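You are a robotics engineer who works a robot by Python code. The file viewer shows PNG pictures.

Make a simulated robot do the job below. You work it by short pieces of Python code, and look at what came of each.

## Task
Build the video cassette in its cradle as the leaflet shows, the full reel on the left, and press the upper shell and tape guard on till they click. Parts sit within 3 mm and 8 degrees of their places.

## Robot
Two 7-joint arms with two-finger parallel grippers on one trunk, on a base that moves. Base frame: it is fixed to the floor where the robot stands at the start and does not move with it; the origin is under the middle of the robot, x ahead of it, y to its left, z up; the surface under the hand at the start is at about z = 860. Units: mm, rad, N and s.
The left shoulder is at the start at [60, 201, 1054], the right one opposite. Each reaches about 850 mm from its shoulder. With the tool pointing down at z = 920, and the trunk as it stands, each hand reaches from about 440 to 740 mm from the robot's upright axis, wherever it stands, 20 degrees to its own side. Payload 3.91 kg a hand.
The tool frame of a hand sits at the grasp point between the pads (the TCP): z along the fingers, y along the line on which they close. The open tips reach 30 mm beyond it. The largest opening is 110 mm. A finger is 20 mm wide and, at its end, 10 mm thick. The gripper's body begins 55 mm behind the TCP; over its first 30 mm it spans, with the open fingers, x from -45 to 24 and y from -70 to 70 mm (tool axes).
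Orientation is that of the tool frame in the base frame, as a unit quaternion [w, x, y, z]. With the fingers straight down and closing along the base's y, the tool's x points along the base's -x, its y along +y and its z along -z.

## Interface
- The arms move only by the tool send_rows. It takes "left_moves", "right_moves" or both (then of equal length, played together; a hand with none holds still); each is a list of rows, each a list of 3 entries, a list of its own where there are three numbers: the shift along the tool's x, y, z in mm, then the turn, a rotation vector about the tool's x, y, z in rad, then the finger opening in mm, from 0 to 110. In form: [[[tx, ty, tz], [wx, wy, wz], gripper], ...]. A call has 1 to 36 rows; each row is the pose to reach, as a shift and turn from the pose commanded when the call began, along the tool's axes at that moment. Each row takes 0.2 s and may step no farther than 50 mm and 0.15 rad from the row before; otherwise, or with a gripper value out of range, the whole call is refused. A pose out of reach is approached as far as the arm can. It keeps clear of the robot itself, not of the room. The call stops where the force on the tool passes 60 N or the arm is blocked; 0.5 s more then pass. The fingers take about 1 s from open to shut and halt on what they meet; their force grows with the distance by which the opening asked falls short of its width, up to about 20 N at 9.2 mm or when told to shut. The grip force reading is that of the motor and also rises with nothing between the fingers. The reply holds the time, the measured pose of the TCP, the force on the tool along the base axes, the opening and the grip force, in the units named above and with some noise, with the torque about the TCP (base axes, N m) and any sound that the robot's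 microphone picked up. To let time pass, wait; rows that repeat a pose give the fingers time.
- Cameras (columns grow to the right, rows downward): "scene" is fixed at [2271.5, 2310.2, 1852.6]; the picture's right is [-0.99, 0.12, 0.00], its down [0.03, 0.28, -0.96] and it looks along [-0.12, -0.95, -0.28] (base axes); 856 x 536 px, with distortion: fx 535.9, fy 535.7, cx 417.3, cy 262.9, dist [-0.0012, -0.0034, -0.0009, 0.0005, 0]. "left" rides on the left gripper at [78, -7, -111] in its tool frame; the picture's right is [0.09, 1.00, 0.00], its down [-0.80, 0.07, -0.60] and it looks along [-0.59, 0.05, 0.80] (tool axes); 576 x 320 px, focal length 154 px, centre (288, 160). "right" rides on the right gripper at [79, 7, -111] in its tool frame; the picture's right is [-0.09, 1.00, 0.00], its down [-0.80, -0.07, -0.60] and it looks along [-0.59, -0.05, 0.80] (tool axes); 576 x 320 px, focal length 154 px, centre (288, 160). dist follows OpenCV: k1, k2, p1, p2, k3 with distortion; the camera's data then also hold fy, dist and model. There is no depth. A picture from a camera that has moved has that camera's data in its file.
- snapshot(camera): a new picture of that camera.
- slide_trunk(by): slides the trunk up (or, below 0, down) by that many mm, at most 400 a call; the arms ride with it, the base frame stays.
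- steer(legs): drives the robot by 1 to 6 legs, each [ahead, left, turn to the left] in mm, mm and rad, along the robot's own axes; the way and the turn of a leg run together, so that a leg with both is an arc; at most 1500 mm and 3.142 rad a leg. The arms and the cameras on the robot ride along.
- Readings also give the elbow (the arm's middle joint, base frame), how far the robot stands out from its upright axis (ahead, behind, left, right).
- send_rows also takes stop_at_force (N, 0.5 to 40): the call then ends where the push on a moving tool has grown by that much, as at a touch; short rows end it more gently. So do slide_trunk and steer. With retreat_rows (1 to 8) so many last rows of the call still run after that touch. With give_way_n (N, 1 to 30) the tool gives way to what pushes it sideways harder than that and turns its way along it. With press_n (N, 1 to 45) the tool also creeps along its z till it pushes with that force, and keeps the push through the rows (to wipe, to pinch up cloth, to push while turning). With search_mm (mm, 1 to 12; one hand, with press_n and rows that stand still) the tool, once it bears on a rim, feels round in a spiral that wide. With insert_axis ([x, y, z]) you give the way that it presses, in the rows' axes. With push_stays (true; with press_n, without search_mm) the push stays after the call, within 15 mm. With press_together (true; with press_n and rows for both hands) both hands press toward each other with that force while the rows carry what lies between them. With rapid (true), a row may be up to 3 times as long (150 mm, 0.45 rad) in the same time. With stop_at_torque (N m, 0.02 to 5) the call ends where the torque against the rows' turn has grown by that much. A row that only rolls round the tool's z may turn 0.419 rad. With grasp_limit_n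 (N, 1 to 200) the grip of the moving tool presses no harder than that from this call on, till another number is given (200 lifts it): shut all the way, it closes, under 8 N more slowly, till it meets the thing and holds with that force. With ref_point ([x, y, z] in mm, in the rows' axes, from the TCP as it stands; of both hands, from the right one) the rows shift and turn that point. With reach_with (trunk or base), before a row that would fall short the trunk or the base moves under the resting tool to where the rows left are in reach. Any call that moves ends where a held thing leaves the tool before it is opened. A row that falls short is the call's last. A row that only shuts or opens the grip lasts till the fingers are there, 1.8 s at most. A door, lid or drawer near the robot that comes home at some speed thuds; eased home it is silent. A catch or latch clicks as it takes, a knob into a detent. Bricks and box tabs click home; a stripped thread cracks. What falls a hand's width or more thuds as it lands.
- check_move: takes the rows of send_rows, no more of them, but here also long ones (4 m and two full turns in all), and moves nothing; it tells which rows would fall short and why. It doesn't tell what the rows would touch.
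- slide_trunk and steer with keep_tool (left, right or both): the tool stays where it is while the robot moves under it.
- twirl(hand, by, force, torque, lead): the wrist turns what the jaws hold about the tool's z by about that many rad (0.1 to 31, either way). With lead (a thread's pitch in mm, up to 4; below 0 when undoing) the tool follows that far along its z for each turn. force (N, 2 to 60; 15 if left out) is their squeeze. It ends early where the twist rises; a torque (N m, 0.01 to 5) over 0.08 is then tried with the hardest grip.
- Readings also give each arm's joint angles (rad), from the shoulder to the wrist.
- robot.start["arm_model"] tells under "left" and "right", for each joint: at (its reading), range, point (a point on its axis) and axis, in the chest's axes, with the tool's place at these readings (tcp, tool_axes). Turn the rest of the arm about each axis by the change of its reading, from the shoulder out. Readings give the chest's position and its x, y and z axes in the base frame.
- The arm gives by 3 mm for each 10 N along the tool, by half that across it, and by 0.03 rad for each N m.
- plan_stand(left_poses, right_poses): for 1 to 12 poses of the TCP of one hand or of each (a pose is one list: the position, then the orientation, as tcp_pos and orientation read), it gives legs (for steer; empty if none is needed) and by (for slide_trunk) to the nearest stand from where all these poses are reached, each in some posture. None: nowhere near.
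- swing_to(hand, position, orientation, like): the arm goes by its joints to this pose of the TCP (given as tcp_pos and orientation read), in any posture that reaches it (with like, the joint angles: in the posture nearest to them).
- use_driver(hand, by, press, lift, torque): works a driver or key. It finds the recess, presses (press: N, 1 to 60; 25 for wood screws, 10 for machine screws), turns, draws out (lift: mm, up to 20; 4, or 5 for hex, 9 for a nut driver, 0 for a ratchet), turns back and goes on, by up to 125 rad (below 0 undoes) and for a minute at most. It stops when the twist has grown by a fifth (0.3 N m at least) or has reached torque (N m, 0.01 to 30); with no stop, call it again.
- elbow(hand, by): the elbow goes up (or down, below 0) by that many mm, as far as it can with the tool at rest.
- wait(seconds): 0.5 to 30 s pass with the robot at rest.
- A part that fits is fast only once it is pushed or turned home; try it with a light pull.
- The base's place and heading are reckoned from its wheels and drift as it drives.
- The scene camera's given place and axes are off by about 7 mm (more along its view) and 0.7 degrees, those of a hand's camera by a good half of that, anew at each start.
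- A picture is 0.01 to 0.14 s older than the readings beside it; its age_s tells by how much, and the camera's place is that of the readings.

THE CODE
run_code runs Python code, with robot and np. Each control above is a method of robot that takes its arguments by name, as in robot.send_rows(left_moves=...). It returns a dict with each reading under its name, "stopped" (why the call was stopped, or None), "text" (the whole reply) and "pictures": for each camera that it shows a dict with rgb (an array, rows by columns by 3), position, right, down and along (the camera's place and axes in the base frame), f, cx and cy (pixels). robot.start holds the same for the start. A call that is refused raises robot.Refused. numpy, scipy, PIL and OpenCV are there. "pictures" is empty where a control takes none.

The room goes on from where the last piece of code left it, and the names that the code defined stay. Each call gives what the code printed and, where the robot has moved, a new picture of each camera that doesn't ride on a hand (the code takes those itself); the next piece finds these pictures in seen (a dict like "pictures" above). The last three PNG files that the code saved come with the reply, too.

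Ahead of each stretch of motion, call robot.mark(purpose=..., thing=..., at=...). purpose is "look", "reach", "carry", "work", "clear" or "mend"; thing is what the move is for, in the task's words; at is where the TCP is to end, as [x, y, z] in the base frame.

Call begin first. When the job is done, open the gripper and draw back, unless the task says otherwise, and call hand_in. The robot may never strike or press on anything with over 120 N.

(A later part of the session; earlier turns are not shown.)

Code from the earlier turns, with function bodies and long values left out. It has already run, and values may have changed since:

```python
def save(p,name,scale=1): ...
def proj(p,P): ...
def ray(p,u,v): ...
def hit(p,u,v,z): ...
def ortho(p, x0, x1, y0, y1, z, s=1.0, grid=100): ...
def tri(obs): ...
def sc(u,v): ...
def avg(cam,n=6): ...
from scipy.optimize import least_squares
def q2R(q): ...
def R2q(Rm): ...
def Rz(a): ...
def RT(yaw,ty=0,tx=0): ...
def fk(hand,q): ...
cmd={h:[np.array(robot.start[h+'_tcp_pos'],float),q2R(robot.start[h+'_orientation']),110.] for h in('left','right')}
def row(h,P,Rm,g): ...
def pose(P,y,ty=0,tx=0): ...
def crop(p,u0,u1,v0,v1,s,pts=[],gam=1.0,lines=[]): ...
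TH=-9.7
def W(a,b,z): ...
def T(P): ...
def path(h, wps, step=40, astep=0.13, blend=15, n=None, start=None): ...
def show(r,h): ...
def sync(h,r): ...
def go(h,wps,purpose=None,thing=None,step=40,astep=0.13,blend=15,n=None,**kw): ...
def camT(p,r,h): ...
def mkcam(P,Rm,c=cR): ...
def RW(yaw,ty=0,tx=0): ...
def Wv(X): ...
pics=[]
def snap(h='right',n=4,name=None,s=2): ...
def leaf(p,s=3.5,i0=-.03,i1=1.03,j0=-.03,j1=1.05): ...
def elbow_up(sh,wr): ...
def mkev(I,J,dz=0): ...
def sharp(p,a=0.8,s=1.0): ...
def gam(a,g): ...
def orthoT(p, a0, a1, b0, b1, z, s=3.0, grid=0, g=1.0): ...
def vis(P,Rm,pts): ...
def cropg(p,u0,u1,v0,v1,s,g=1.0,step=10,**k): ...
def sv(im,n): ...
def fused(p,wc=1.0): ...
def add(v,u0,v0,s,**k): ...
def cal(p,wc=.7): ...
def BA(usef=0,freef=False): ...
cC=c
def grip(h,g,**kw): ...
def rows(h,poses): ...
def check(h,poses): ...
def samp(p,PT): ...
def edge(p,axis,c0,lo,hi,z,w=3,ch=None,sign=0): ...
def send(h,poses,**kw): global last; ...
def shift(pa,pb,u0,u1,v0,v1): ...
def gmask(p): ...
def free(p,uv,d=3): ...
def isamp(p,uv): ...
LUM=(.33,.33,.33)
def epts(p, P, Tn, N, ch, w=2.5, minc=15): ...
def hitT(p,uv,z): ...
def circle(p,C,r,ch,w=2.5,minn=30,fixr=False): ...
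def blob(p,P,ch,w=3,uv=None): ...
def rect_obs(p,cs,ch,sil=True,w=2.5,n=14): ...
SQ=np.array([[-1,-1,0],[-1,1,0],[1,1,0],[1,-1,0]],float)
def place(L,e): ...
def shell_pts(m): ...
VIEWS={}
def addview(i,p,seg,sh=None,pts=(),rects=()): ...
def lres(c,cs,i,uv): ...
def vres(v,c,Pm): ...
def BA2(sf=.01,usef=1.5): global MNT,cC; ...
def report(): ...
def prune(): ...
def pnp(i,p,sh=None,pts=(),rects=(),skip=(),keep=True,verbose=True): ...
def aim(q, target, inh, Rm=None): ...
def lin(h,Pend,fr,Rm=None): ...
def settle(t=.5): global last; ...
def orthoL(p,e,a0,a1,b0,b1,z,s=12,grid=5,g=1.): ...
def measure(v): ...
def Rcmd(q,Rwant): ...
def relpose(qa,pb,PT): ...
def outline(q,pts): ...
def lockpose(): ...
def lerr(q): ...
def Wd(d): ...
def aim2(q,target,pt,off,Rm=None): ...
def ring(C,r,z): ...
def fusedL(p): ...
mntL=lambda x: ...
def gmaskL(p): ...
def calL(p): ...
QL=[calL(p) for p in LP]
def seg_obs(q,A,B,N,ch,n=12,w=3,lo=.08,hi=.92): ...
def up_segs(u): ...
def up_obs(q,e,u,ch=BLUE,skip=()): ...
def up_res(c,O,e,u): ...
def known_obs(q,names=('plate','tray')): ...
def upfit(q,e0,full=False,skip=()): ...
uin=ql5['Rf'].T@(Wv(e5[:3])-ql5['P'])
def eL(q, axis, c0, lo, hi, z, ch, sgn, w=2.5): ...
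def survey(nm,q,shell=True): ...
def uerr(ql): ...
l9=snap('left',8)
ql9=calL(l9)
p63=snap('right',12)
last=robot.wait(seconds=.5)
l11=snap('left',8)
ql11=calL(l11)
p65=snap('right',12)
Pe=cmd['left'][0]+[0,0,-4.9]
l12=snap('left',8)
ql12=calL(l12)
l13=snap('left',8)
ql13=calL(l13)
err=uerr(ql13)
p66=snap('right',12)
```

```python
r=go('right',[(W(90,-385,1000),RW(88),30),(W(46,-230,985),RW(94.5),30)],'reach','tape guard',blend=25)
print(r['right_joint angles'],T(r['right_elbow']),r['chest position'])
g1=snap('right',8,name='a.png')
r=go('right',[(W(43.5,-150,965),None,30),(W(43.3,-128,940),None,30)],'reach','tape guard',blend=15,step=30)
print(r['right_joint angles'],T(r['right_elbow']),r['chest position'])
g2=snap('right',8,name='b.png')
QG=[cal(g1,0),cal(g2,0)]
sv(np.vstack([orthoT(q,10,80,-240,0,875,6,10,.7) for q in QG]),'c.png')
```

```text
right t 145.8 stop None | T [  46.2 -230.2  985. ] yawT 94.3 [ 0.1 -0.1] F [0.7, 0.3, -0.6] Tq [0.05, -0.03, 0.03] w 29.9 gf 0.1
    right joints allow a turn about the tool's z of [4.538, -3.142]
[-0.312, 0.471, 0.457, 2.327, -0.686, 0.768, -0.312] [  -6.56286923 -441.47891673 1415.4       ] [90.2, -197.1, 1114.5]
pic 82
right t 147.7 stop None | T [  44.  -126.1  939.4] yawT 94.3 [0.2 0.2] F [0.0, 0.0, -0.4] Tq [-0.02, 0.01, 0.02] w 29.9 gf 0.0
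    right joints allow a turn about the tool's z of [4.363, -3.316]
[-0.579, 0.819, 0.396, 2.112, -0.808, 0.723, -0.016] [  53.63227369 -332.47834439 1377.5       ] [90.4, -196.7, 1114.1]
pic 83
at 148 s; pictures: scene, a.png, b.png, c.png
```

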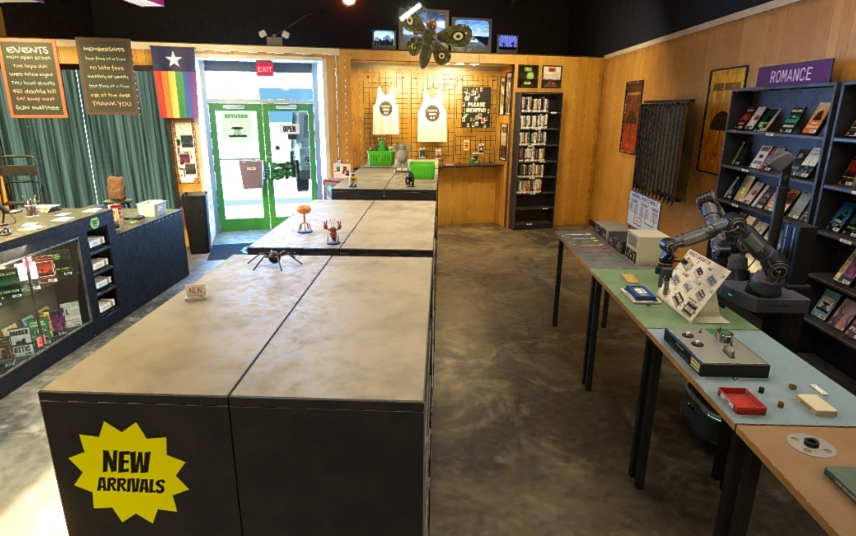

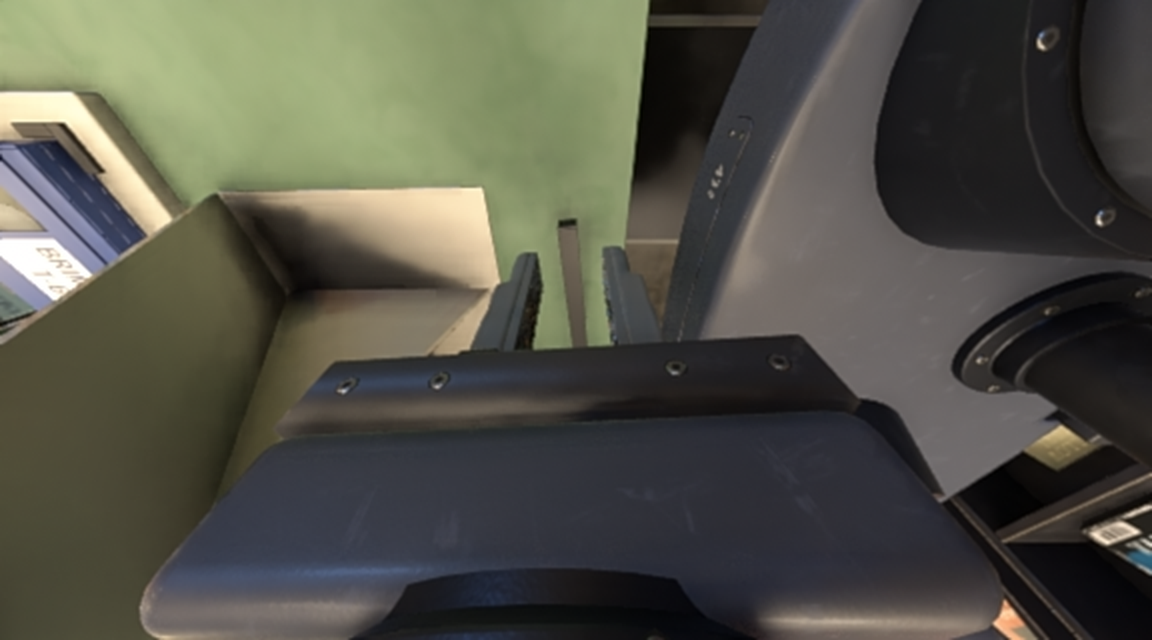

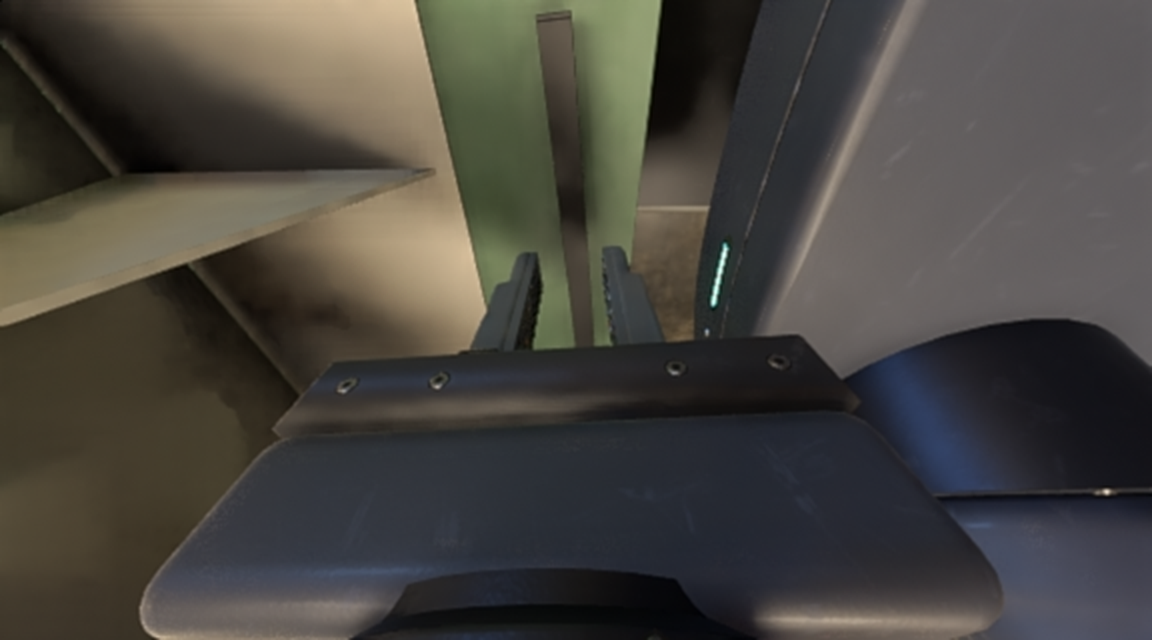

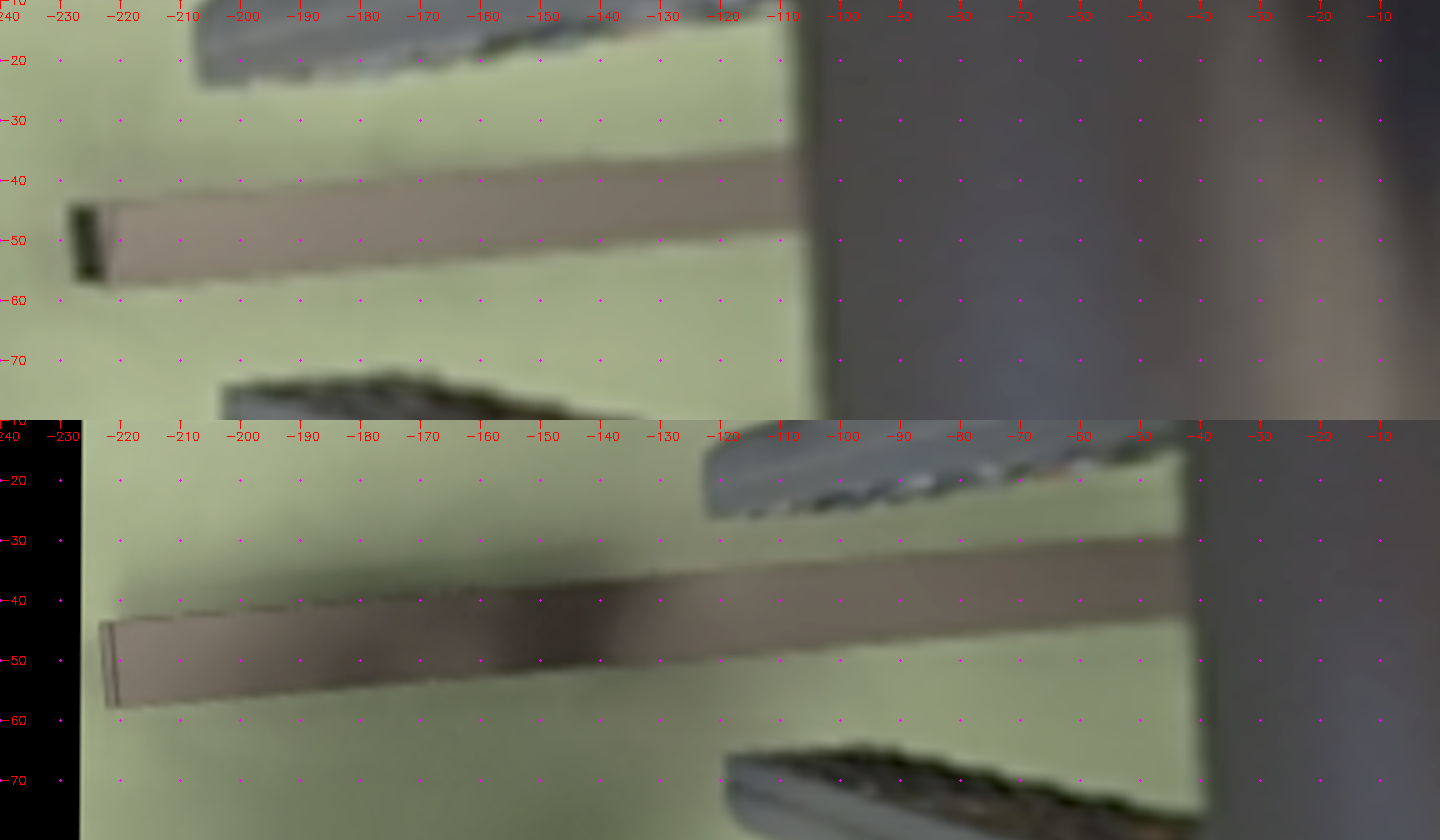

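```python
GR=(1,-1.15,.3)
EG=np.array([43.2,-128.7,874.4,4.6,6.8,94.2])
QQ=QG+[VIEWS['r2']['q'],QL[0]]
for it in range(3):
    OG=[]
    for q in QQ:
        cs=place(SQ*[EG[4],EG[5],0],EG);m=cs.mean(0);O=[];cam=T(q['position'])
        for i in range(4):
            A,B=cs[i],cs[(i+1)%4];N=(A+B)/2-m;N/=np.linalg.norm(N)
            if i%2==0: uv=seg_obs(q,A,B,N,GR,14,2.5);O.append((i,0,uv))
            elif (cam-A)@N<0: O.append((i,0,seg_obs(q,A,B,N,GR,5,2.5,.3,.7)))
            else:
                O.append((i,0,seg_obs(q,A,B,N,(1,0,0),5,2,.3,.7)))
                A=np.r_[A[:2],858.4];B=np.r_[B[:2],858.4];O.append((i,1,seg_obs(q,A,B,N,(0,-1,0),5,2.5,.3,.7)))
        OG.append([o for o in O if len(o[2])])
    def f(x):
        r=[x[6:]/.5]
        for j,(q,O) in enumerate(zip(QQ,OG)):
            c=dict(q,position=q['position']+x[6+3*j:9+3*j])
            for i,bt,uv in O:
                cs=place(SQ*[x[4],x[5],0],x)
                if bt: cs[:,2]=858.4
                r.append(lres(c,cs,i,uv)/.4)
        return np.concatenate(r)
    s=least_squares(f,np.r_[EG,np.zeros(12)],loss='soft_l1');EG=s.x[:6]
print(EG.round(2),np.sqrt(np.diag(np.linalg.pinv(s.jac.T@s.jac)))[:6].round(2),s.x[6:].round(2),s.fun.std(),[[(o[0],o[1]) for o in O] for O in OG])
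print(T(QG[1]['P']+s.x[9:12])-T(cmd['right'][0]))
sv(np.hstack([cropg(g2,260,300,0,30,16,.7),cropg(g1,265,305,100,130,16,.6)]),'a.png')
sv(cropg(g1,0,100,35,170,9,.7),'b.png')
```

```text
[  43.42 -129.33  874.11    4.76    5.98   93.34] [0.36 0.45 0.57 0.16 0.13 0.39] [ 0.18  0.14  0.03  0.4   0.13 -0.09 -0.05 -0.5  -0.32 -0.84  0.09  0.01] 0.9251780408102463 [[(0, 0), (2, 0), (3, 0), (3, 1)], [(0, 0), (2, 0), (3, 0)], [(0, 0), (1, 0), (2, 0), (3, 0), (3, 1)], [(0, 0), (1, 0), (1, 1), (2, 0)]]
[ 1.5412995   1.22762386 -0.1372379 ]
at 148 s; pictures: a.png, b.png
```

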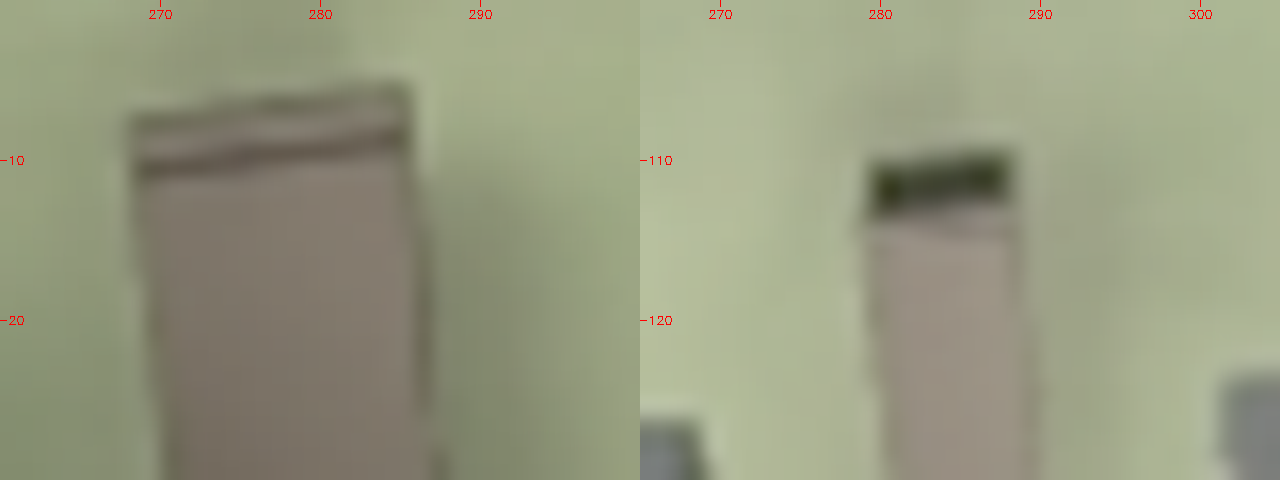

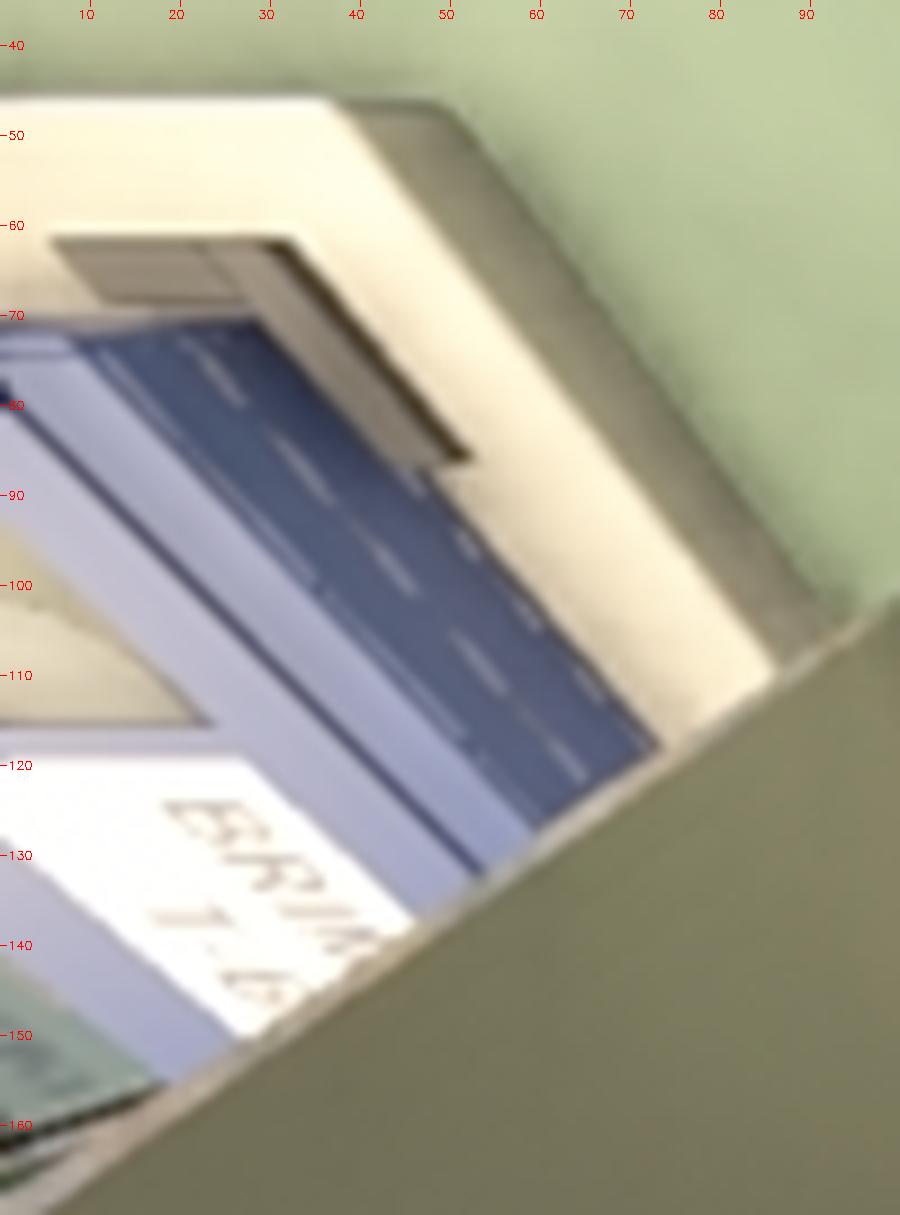

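```python
off=np.array([1.2,.8,-.1]);tg=np.array([EG[0],-129.0,901.1])-off
r=go('right',[(W(tg[0],tg[1],920),RW(94.85),28),(W(*tg),None,26)],'reach','tape guard',step=13,blend=4)
g3=snap('right',8);qg3=cal(g3,0);print(T(qg3['P']))
def gl(q,axis,c0,lo,hi,z,ch,sgn,w=3):
    # edge in the tool frame
    t=np.linspace(lo,hi,10);k=0 if axis=='x' else 1;P=np.zeros((10,3));P[:,k]=c0;P[:,1-k]=t;P[:,2]=z
    c=dict(q,**mkcam(W(0,0,0),Rz(TH),cC));c.pop('mask',None);c['mask']=gmask(q)
    uv=epts(c,P,np.eye(3)[1-k],np.eye(3)[k]*sgn,ch,w,6)
    return round(float(np.median(hitT(c,uv,z)[:,k])),2) if len(uv)>3 else np.nan
def gsurvey(q,z):
    G_=(0,-1,0);o=[[gl(q,'y',s*6.8,lo,hi,z,G_,s) for s in(-1,1)] for lo,hi in((25,50),(60,88))];e=gl(q,'x',94.6,-4,4,z,G_,1,3.5);print('sides',o,'end',e);return o,e
o,e=gsurvey(qg3,27)
a=cropg(g3,240,330,0,180,6,.8)
if abs(np.mean(o))<2.5:
    r=grip('right',0,grasp_limit_n=16)
    g4=snap('right',8);qg4=cal(g4,0);print(T(qg4['P']));gsurvey(qg4,27)
    a=np.hstack([a,cropg(g4,240,330,0,180,6,.8)])
    if 11<r['right_gripper_width']<15:
        r=go('right',[(W(tg[0],tg[1],922),None,0),(W(tg[0]+2,tg[1]-20,945),None,0)],'carry','tape guard',step=20,blend=6)
        g5=snap('right',8);qg5=cal(g5,0);gsurvey(qg5,27)
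        a=np.hstack([a,cropg(g5,240,330,0,180,6,.8)])
sv(a,'a.png')
```

```text
right t 149.0 stop None | T [  43.1 -128.8  900.7] yawT 94.8 [0.2 0. ] F [-0.3, 0.3, -0.4] Tq [0.0, -0.02, -0.02] w 25.8 gf 0.1
    right joints allow a turn about the tool's z of [4.538, -3.316]
pic 84
[  42.92730967 -129.90026137  900.4346922 ]
sides [[-7.46, 8.62], [-7.62, 7.76]] end nan
right t 150.1 stop None | T [  42.7 -128.4  901. ] yawT 94.8 [ 0.2 -0.2] F [0.2, 0.3, -0.4] Tq [-0.01, -0.02, -0.01] w 13.9 gf 16.0
    left_mean force [0.16, -0.11, -0.21]
    right_mean force [-0.05, -0.17, -0.15]
    right joints allow a turn about the tool's z of [4.538, -3.316]
pic 85
[  42.89285576 -129.64275885  901.20866532]
sides [[-7.49, 8.55], [-7.7, 7.73]] end nan
right t 151.4 stop None | T [  44.8 -150.3  944.7] yawT 94.8 [0.2 0. ] F [-0.8, -0.2, -0.1] Tq [-0.01, 0.0, -0.02] w 13.9 gf 15.8
    right joints allow a turn about the tool's z of [4.363, -3.316]
pic 86
sides [[-7.6, 7.33], [-7.72, 7.43]] end nan
at 151 s; pictures: scene, a.png
```

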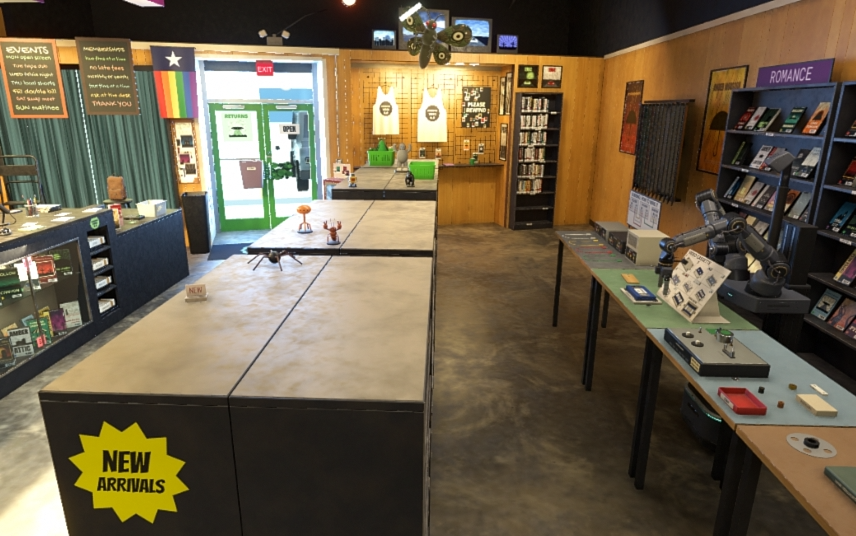

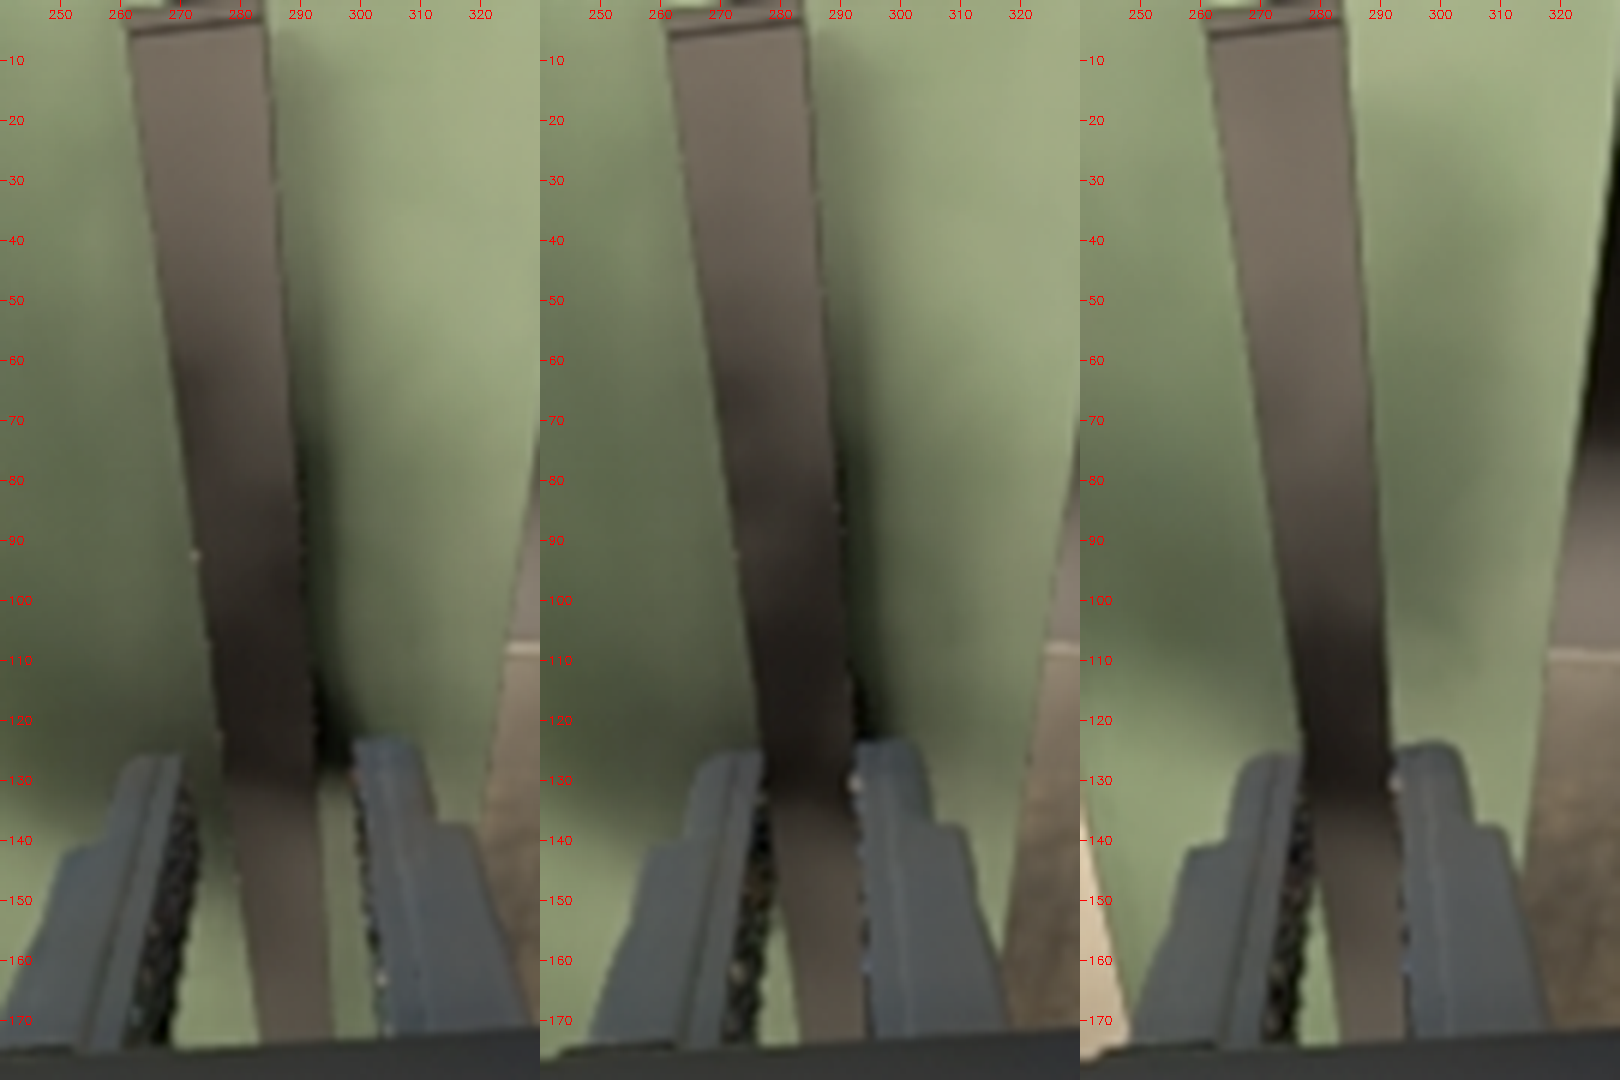

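```python
import inspect
for h in ('left','right'):
    print(h, np.round(T(cmd[h][0]),1), cmd[h][2])
print(last.keys())
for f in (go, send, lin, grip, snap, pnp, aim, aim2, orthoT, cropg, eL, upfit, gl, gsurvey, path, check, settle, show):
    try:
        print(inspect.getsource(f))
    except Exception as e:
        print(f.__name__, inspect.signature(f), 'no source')
```

```text
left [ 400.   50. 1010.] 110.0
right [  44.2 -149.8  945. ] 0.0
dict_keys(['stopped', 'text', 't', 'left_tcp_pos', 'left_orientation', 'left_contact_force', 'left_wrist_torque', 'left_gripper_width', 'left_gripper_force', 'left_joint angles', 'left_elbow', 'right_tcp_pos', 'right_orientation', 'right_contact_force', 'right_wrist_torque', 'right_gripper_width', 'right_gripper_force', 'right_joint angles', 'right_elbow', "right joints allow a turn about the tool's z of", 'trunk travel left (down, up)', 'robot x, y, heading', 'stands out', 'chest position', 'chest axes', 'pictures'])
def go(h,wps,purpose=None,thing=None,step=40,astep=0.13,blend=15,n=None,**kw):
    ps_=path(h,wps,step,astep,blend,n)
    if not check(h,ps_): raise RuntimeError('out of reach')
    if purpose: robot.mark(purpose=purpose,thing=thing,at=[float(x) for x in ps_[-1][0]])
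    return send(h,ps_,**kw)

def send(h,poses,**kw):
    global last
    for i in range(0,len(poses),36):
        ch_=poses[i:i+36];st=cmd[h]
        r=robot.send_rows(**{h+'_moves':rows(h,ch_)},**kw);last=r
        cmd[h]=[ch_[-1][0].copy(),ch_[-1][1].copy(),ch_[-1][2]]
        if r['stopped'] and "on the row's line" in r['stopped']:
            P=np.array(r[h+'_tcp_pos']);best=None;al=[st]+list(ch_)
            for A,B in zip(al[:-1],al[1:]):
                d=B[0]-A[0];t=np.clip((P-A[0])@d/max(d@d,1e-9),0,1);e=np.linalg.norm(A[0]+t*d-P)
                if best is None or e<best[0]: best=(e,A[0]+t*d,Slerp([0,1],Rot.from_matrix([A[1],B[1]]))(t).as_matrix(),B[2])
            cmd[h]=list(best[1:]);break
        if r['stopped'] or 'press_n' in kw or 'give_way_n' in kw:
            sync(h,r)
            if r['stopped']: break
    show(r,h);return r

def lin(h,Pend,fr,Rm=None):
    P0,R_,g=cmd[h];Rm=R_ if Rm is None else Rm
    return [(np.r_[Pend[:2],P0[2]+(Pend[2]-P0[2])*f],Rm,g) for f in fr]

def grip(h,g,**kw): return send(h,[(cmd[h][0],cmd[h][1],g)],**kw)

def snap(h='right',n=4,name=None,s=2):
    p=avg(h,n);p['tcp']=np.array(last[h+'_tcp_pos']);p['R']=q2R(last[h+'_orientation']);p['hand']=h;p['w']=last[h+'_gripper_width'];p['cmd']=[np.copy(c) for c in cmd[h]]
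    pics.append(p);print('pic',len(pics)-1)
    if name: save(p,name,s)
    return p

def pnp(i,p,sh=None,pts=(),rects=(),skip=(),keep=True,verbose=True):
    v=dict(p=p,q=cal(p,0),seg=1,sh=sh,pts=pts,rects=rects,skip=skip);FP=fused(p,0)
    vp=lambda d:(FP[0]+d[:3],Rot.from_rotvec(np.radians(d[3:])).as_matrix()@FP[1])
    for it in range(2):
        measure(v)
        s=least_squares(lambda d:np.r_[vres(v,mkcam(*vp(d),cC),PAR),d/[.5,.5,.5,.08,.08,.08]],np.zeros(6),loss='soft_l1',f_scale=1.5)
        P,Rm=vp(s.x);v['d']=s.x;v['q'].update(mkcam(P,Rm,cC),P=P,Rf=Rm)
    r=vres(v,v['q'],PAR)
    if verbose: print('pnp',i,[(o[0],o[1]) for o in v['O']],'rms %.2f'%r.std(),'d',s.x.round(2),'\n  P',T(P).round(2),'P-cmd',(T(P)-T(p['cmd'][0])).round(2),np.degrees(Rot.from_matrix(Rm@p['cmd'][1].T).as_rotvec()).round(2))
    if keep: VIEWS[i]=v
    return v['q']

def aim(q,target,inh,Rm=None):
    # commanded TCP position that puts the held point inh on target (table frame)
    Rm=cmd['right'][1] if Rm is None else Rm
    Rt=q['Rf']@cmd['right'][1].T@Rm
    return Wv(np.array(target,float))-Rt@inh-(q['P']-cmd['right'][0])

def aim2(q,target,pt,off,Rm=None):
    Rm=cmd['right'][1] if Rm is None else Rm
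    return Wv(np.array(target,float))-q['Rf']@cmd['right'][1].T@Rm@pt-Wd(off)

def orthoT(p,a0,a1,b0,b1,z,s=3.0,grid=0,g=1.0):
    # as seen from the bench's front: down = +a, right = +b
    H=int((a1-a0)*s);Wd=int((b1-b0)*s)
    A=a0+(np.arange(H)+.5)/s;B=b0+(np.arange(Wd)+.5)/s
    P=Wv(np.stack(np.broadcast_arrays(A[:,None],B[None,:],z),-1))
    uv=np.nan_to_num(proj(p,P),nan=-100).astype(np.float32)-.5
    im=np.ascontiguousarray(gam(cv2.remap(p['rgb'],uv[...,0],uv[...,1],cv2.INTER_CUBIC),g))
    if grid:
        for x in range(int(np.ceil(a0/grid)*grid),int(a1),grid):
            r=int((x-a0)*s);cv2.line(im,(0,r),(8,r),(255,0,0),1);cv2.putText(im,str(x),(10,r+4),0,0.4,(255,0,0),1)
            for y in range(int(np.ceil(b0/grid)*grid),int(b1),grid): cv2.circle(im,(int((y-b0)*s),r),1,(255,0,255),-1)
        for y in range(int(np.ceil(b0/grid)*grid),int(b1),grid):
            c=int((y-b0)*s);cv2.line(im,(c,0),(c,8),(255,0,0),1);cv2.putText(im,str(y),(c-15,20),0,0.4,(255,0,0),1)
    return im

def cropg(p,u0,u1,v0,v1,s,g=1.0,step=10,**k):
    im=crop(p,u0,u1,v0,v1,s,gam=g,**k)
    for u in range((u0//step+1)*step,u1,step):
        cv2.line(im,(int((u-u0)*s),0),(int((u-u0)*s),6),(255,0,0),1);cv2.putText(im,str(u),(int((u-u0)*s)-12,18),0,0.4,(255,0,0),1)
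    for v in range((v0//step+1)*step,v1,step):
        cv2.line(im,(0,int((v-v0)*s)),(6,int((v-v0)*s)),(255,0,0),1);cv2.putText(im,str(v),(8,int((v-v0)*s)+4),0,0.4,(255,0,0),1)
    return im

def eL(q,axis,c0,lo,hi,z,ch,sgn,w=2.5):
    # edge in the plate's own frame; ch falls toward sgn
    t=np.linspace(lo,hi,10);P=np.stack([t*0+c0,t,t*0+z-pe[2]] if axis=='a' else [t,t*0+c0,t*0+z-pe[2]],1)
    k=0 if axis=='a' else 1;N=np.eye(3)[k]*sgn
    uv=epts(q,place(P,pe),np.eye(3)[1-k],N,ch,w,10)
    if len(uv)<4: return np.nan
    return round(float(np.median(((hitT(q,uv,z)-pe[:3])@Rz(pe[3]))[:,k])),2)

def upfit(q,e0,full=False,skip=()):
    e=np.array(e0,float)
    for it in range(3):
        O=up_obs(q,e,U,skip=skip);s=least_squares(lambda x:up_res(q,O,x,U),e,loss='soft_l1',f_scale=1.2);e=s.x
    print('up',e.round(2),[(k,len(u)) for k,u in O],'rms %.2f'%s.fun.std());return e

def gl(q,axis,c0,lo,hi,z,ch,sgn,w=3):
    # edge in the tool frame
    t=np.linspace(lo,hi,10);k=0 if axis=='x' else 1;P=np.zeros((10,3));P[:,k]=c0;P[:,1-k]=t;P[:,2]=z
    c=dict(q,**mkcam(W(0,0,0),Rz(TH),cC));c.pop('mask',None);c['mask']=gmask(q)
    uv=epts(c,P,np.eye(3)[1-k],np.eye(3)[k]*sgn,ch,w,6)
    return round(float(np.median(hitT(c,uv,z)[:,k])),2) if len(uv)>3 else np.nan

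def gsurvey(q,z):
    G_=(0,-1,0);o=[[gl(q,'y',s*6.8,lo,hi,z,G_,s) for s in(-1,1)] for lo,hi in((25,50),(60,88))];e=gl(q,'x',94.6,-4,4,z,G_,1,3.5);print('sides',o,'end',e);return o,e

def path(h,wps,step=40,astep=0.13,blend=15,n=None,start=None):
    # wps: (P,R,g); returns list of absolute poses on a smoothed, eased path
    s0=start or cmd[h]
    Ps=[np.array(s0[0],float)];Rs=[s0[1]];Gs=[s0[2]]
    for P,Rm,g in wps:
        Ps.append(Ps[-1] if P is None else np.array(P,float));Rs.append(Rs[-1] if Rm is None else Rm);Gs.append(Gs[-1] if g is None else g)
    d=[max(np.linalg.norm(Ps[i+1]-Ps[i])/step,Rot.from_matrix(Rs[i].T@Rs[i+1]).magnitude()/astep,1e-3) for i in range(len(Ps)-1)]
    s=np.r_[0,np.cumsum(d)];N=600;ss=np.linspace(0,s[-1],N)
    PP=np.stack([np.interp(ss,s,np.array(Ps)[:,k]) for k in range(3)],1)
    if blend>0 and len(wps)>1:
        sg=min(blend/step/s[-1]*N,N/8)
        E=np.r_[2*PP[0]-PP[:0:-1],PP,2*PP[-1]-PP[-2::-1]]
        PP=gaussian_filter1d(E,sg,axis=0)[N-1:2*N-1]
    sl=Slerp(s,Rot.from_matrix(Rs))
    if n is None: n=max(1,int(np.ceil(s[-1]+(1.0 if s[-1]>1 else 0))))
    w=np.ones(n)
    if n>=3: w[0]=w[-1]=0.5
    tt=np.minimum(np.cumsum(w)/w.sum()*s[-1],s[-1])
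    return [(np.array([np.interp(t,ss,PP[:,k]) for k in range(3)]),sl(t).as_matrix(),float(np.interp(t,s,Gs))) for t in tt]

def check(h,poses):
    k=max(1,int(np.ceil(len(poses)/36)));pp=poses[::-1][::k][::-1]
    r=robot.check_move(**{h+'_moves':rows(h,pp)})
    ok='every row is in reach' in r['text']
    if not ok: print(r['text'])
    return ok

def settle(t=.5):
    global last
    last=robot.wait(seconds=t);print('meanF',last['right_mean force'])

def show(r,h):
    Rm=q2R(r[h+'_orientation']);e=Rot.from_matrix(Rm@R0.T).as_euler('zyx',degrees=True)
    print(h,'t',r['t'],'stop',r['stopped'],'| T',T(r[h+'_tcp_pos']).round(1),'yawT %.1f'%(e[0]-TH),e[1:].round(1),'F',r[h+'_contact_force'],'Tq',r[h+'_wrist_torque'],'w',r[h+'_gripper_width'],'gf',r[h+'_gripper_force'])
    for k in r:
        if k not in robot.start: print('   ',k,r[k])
at 151 s; pictures: none, as the robot has not moved
```

```python
p=snap('right',4,'r.png')
pl=snap('left',4,'l.png')
s=robot.snapshot(camera='scene')['pictures']['scene']
save(s,'s.png',2)
print(last['text'])
```

```text
pic 87
pic 88
t: 151.4
left_tcp_pos: [731.2, -72.1, 1010.7]
left_orientation: [-0.002, 0.174, 0.985, -0.001]
left_contact_force: [-0.2, 0.3, 0.1]
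left_wrist_torque: [-0.02, -0.01, 0.01]
left_gripper_width: 110.1
left_gripper_force: 0.1
left_joint angles: [-0.157, 0.88, -0.3, 1.073, -0.129, 1.201, -0.164]
left_elbow: [443.0, -21.5, 1332.6]
right_tcp_pos: [346.1, -211.6, 944.7]
right_orientation: [-0.001, -0.676, 0.737, 0.001]
right_contact_force: [-0.8, -0.2, -0.1]
right_wrist_torque: [-0.01, 0.0, -0.02]
right_gripper_width: 13.9
right_gripper_force: 15.8
right_joint angles: [-0.536, 0.763, 0.394, 2.168, -0.803, 0.716, -0.061]
right_elbow: [317.1, -411.5, 1387.1]
right joints allow a turn about the tool's z of: [4.363, -3.316]
trunk travel left (down, up): [-559.0, 31.0]
robot x, y, heading: [89.7, -197.2, -0.174]
stands out: [658.0, 287.0, 306.0, 296.0]
chest position: [90.4, -196.8, 1114.1]
chest axes: [[0.9845, -0.1756, -0.0022], [0.1756, 0.9845, -0.0005], [0.0023, 0.0001, 1.0]]
at 151 s; pictures: r.png, l.png, s.png
```

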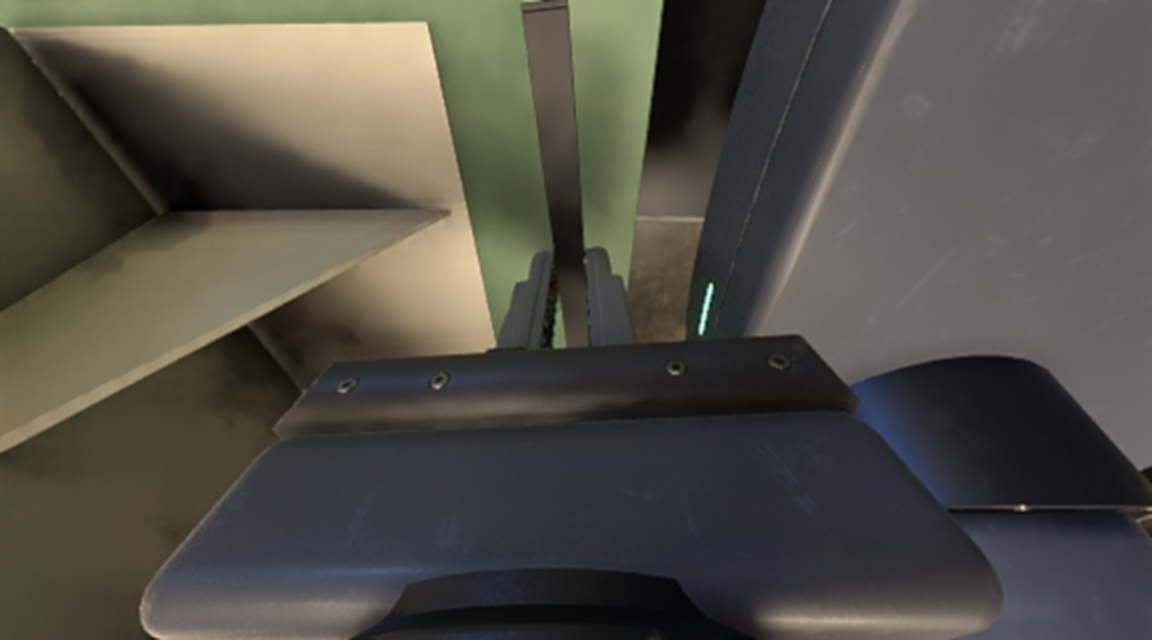

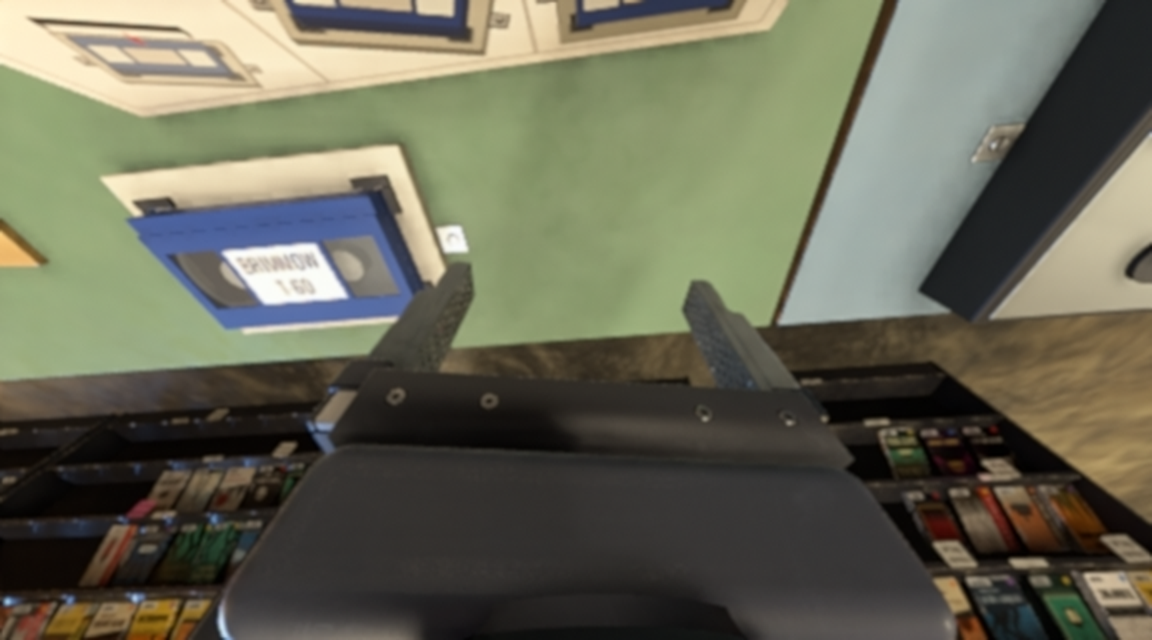

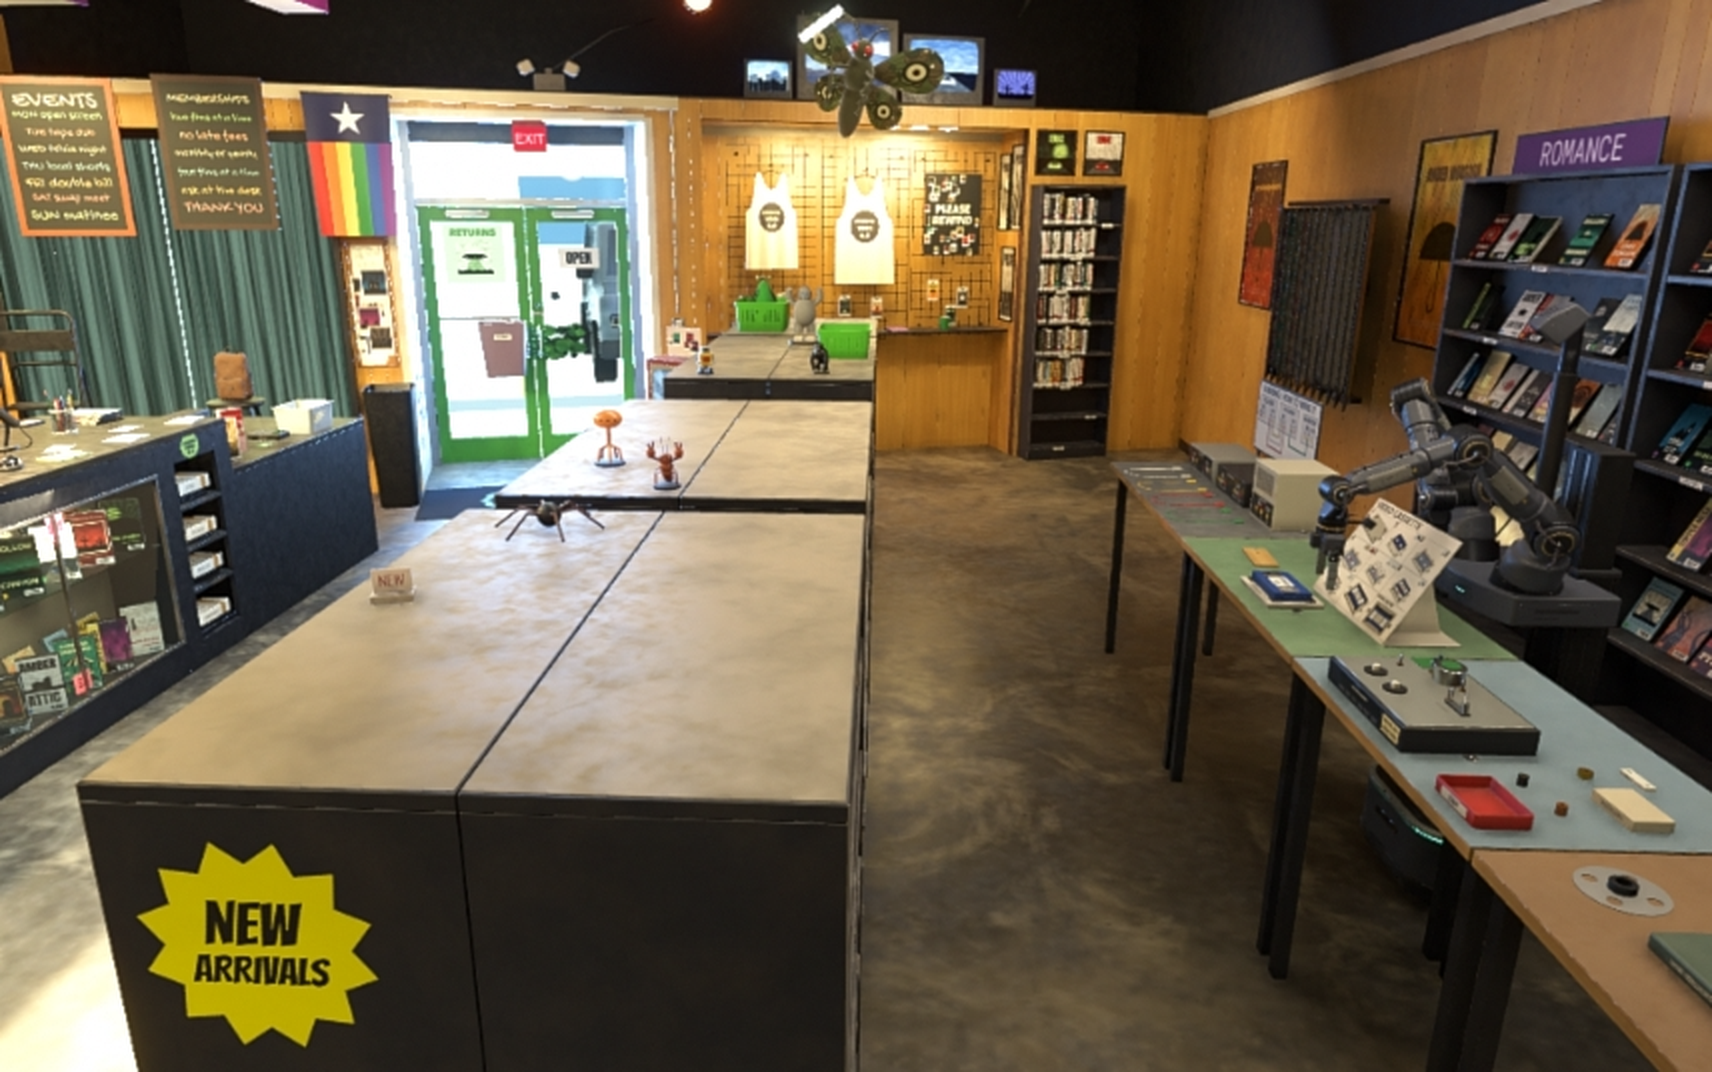

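```python
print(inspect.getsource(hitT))
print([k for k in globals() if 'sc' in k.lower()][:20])
print(hitT(s,np.array([[1270/2,529/2],[1315/2,529/2],[1243/2,549/2],[1280/2,566/2],[1258/2,568/2],[1183/2,539/2]]),858.4).round(0))
Rg=RW(89.85)
wp=[(W(55,-378,958),None,None),(W(372,-378,965),Rg,None),(W(366.5,-215,958),Rg,None),(W(365.7,-187.3,945),Rg,None)]
ps=path('right',wp,step=40,blend=22)
for P_,R_,g in ps: print(T(P_).round(1))
print(check('right',ps))
```

```text
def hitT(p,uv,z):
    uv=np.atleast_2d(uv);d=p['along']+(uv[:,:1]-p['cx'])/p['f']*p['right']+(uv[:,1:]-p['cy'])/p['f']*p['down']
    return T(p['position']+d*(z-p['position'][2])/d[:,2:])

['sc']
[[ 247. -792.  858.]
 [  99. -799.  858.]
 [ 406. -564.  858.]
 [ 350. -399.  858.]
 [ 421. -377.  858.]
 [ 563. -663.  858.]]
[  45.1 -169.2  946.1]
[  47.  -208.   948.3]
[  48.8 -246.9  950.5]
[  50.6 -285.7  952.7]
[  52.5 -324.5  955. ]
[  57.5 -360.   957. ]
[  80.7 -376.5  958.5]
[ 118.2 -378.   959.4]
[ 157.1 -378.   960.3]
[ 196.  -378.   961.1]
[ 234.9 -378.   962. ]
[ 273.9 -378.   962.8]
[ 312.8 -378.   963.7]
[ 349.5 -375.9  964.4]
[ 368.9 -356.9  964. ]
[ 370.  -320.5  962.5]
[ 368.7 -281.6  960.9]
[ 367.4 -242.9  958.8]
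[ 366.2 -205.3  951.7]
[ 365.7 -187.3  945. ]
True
at 151 s; pictures: scene
```

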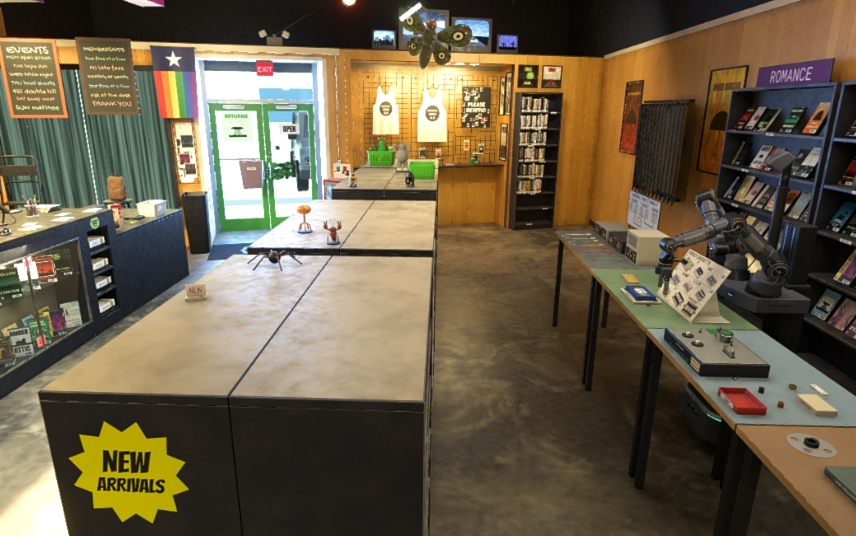

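```python
wp=[(W(55,-378,958),None,None),(W(372,-378,965),Rg,None),(W(366.5,-215,958),Rg,None),(W(365.7,-187.5,946),Rg,None)]
r=go('right',wp,'carry','tape guard',step=36,blend=22)
p=snap('right',6,'r.png');pl=snap('left',6,'l.png')
q=pnp(len(pics)-2,p,None,(),('plate',),keep=False)
gsurvey(q,27)
```

```text
right t 156.2 stop None | T [ 365.9 -186.8  945.7] yawT 90.0 [ 0. -0.] F [0.1, -0.7, -0.4] Tq [0.0, 0.03, 0.01] w 13.9 gf 15.6
    right joints allow a turn about the tool's z of [4.538, -2.269]
pic 89
pic 90
pnp 89 [('plate', 0), ('plate', 2)] rms 0.64 d [-0.87  0.1   0.25 -0.02  0.02  0.06] 
  P [ 365.   -187.34  945.57] P-cmd [-0.7   0.16 -0.43] [0.02 0.   0.3 ]
sides [[-7.96, 7.45], [-8.02, 7.82]] end nan
at 156 s; pictures: scene, r.png, l.png
```

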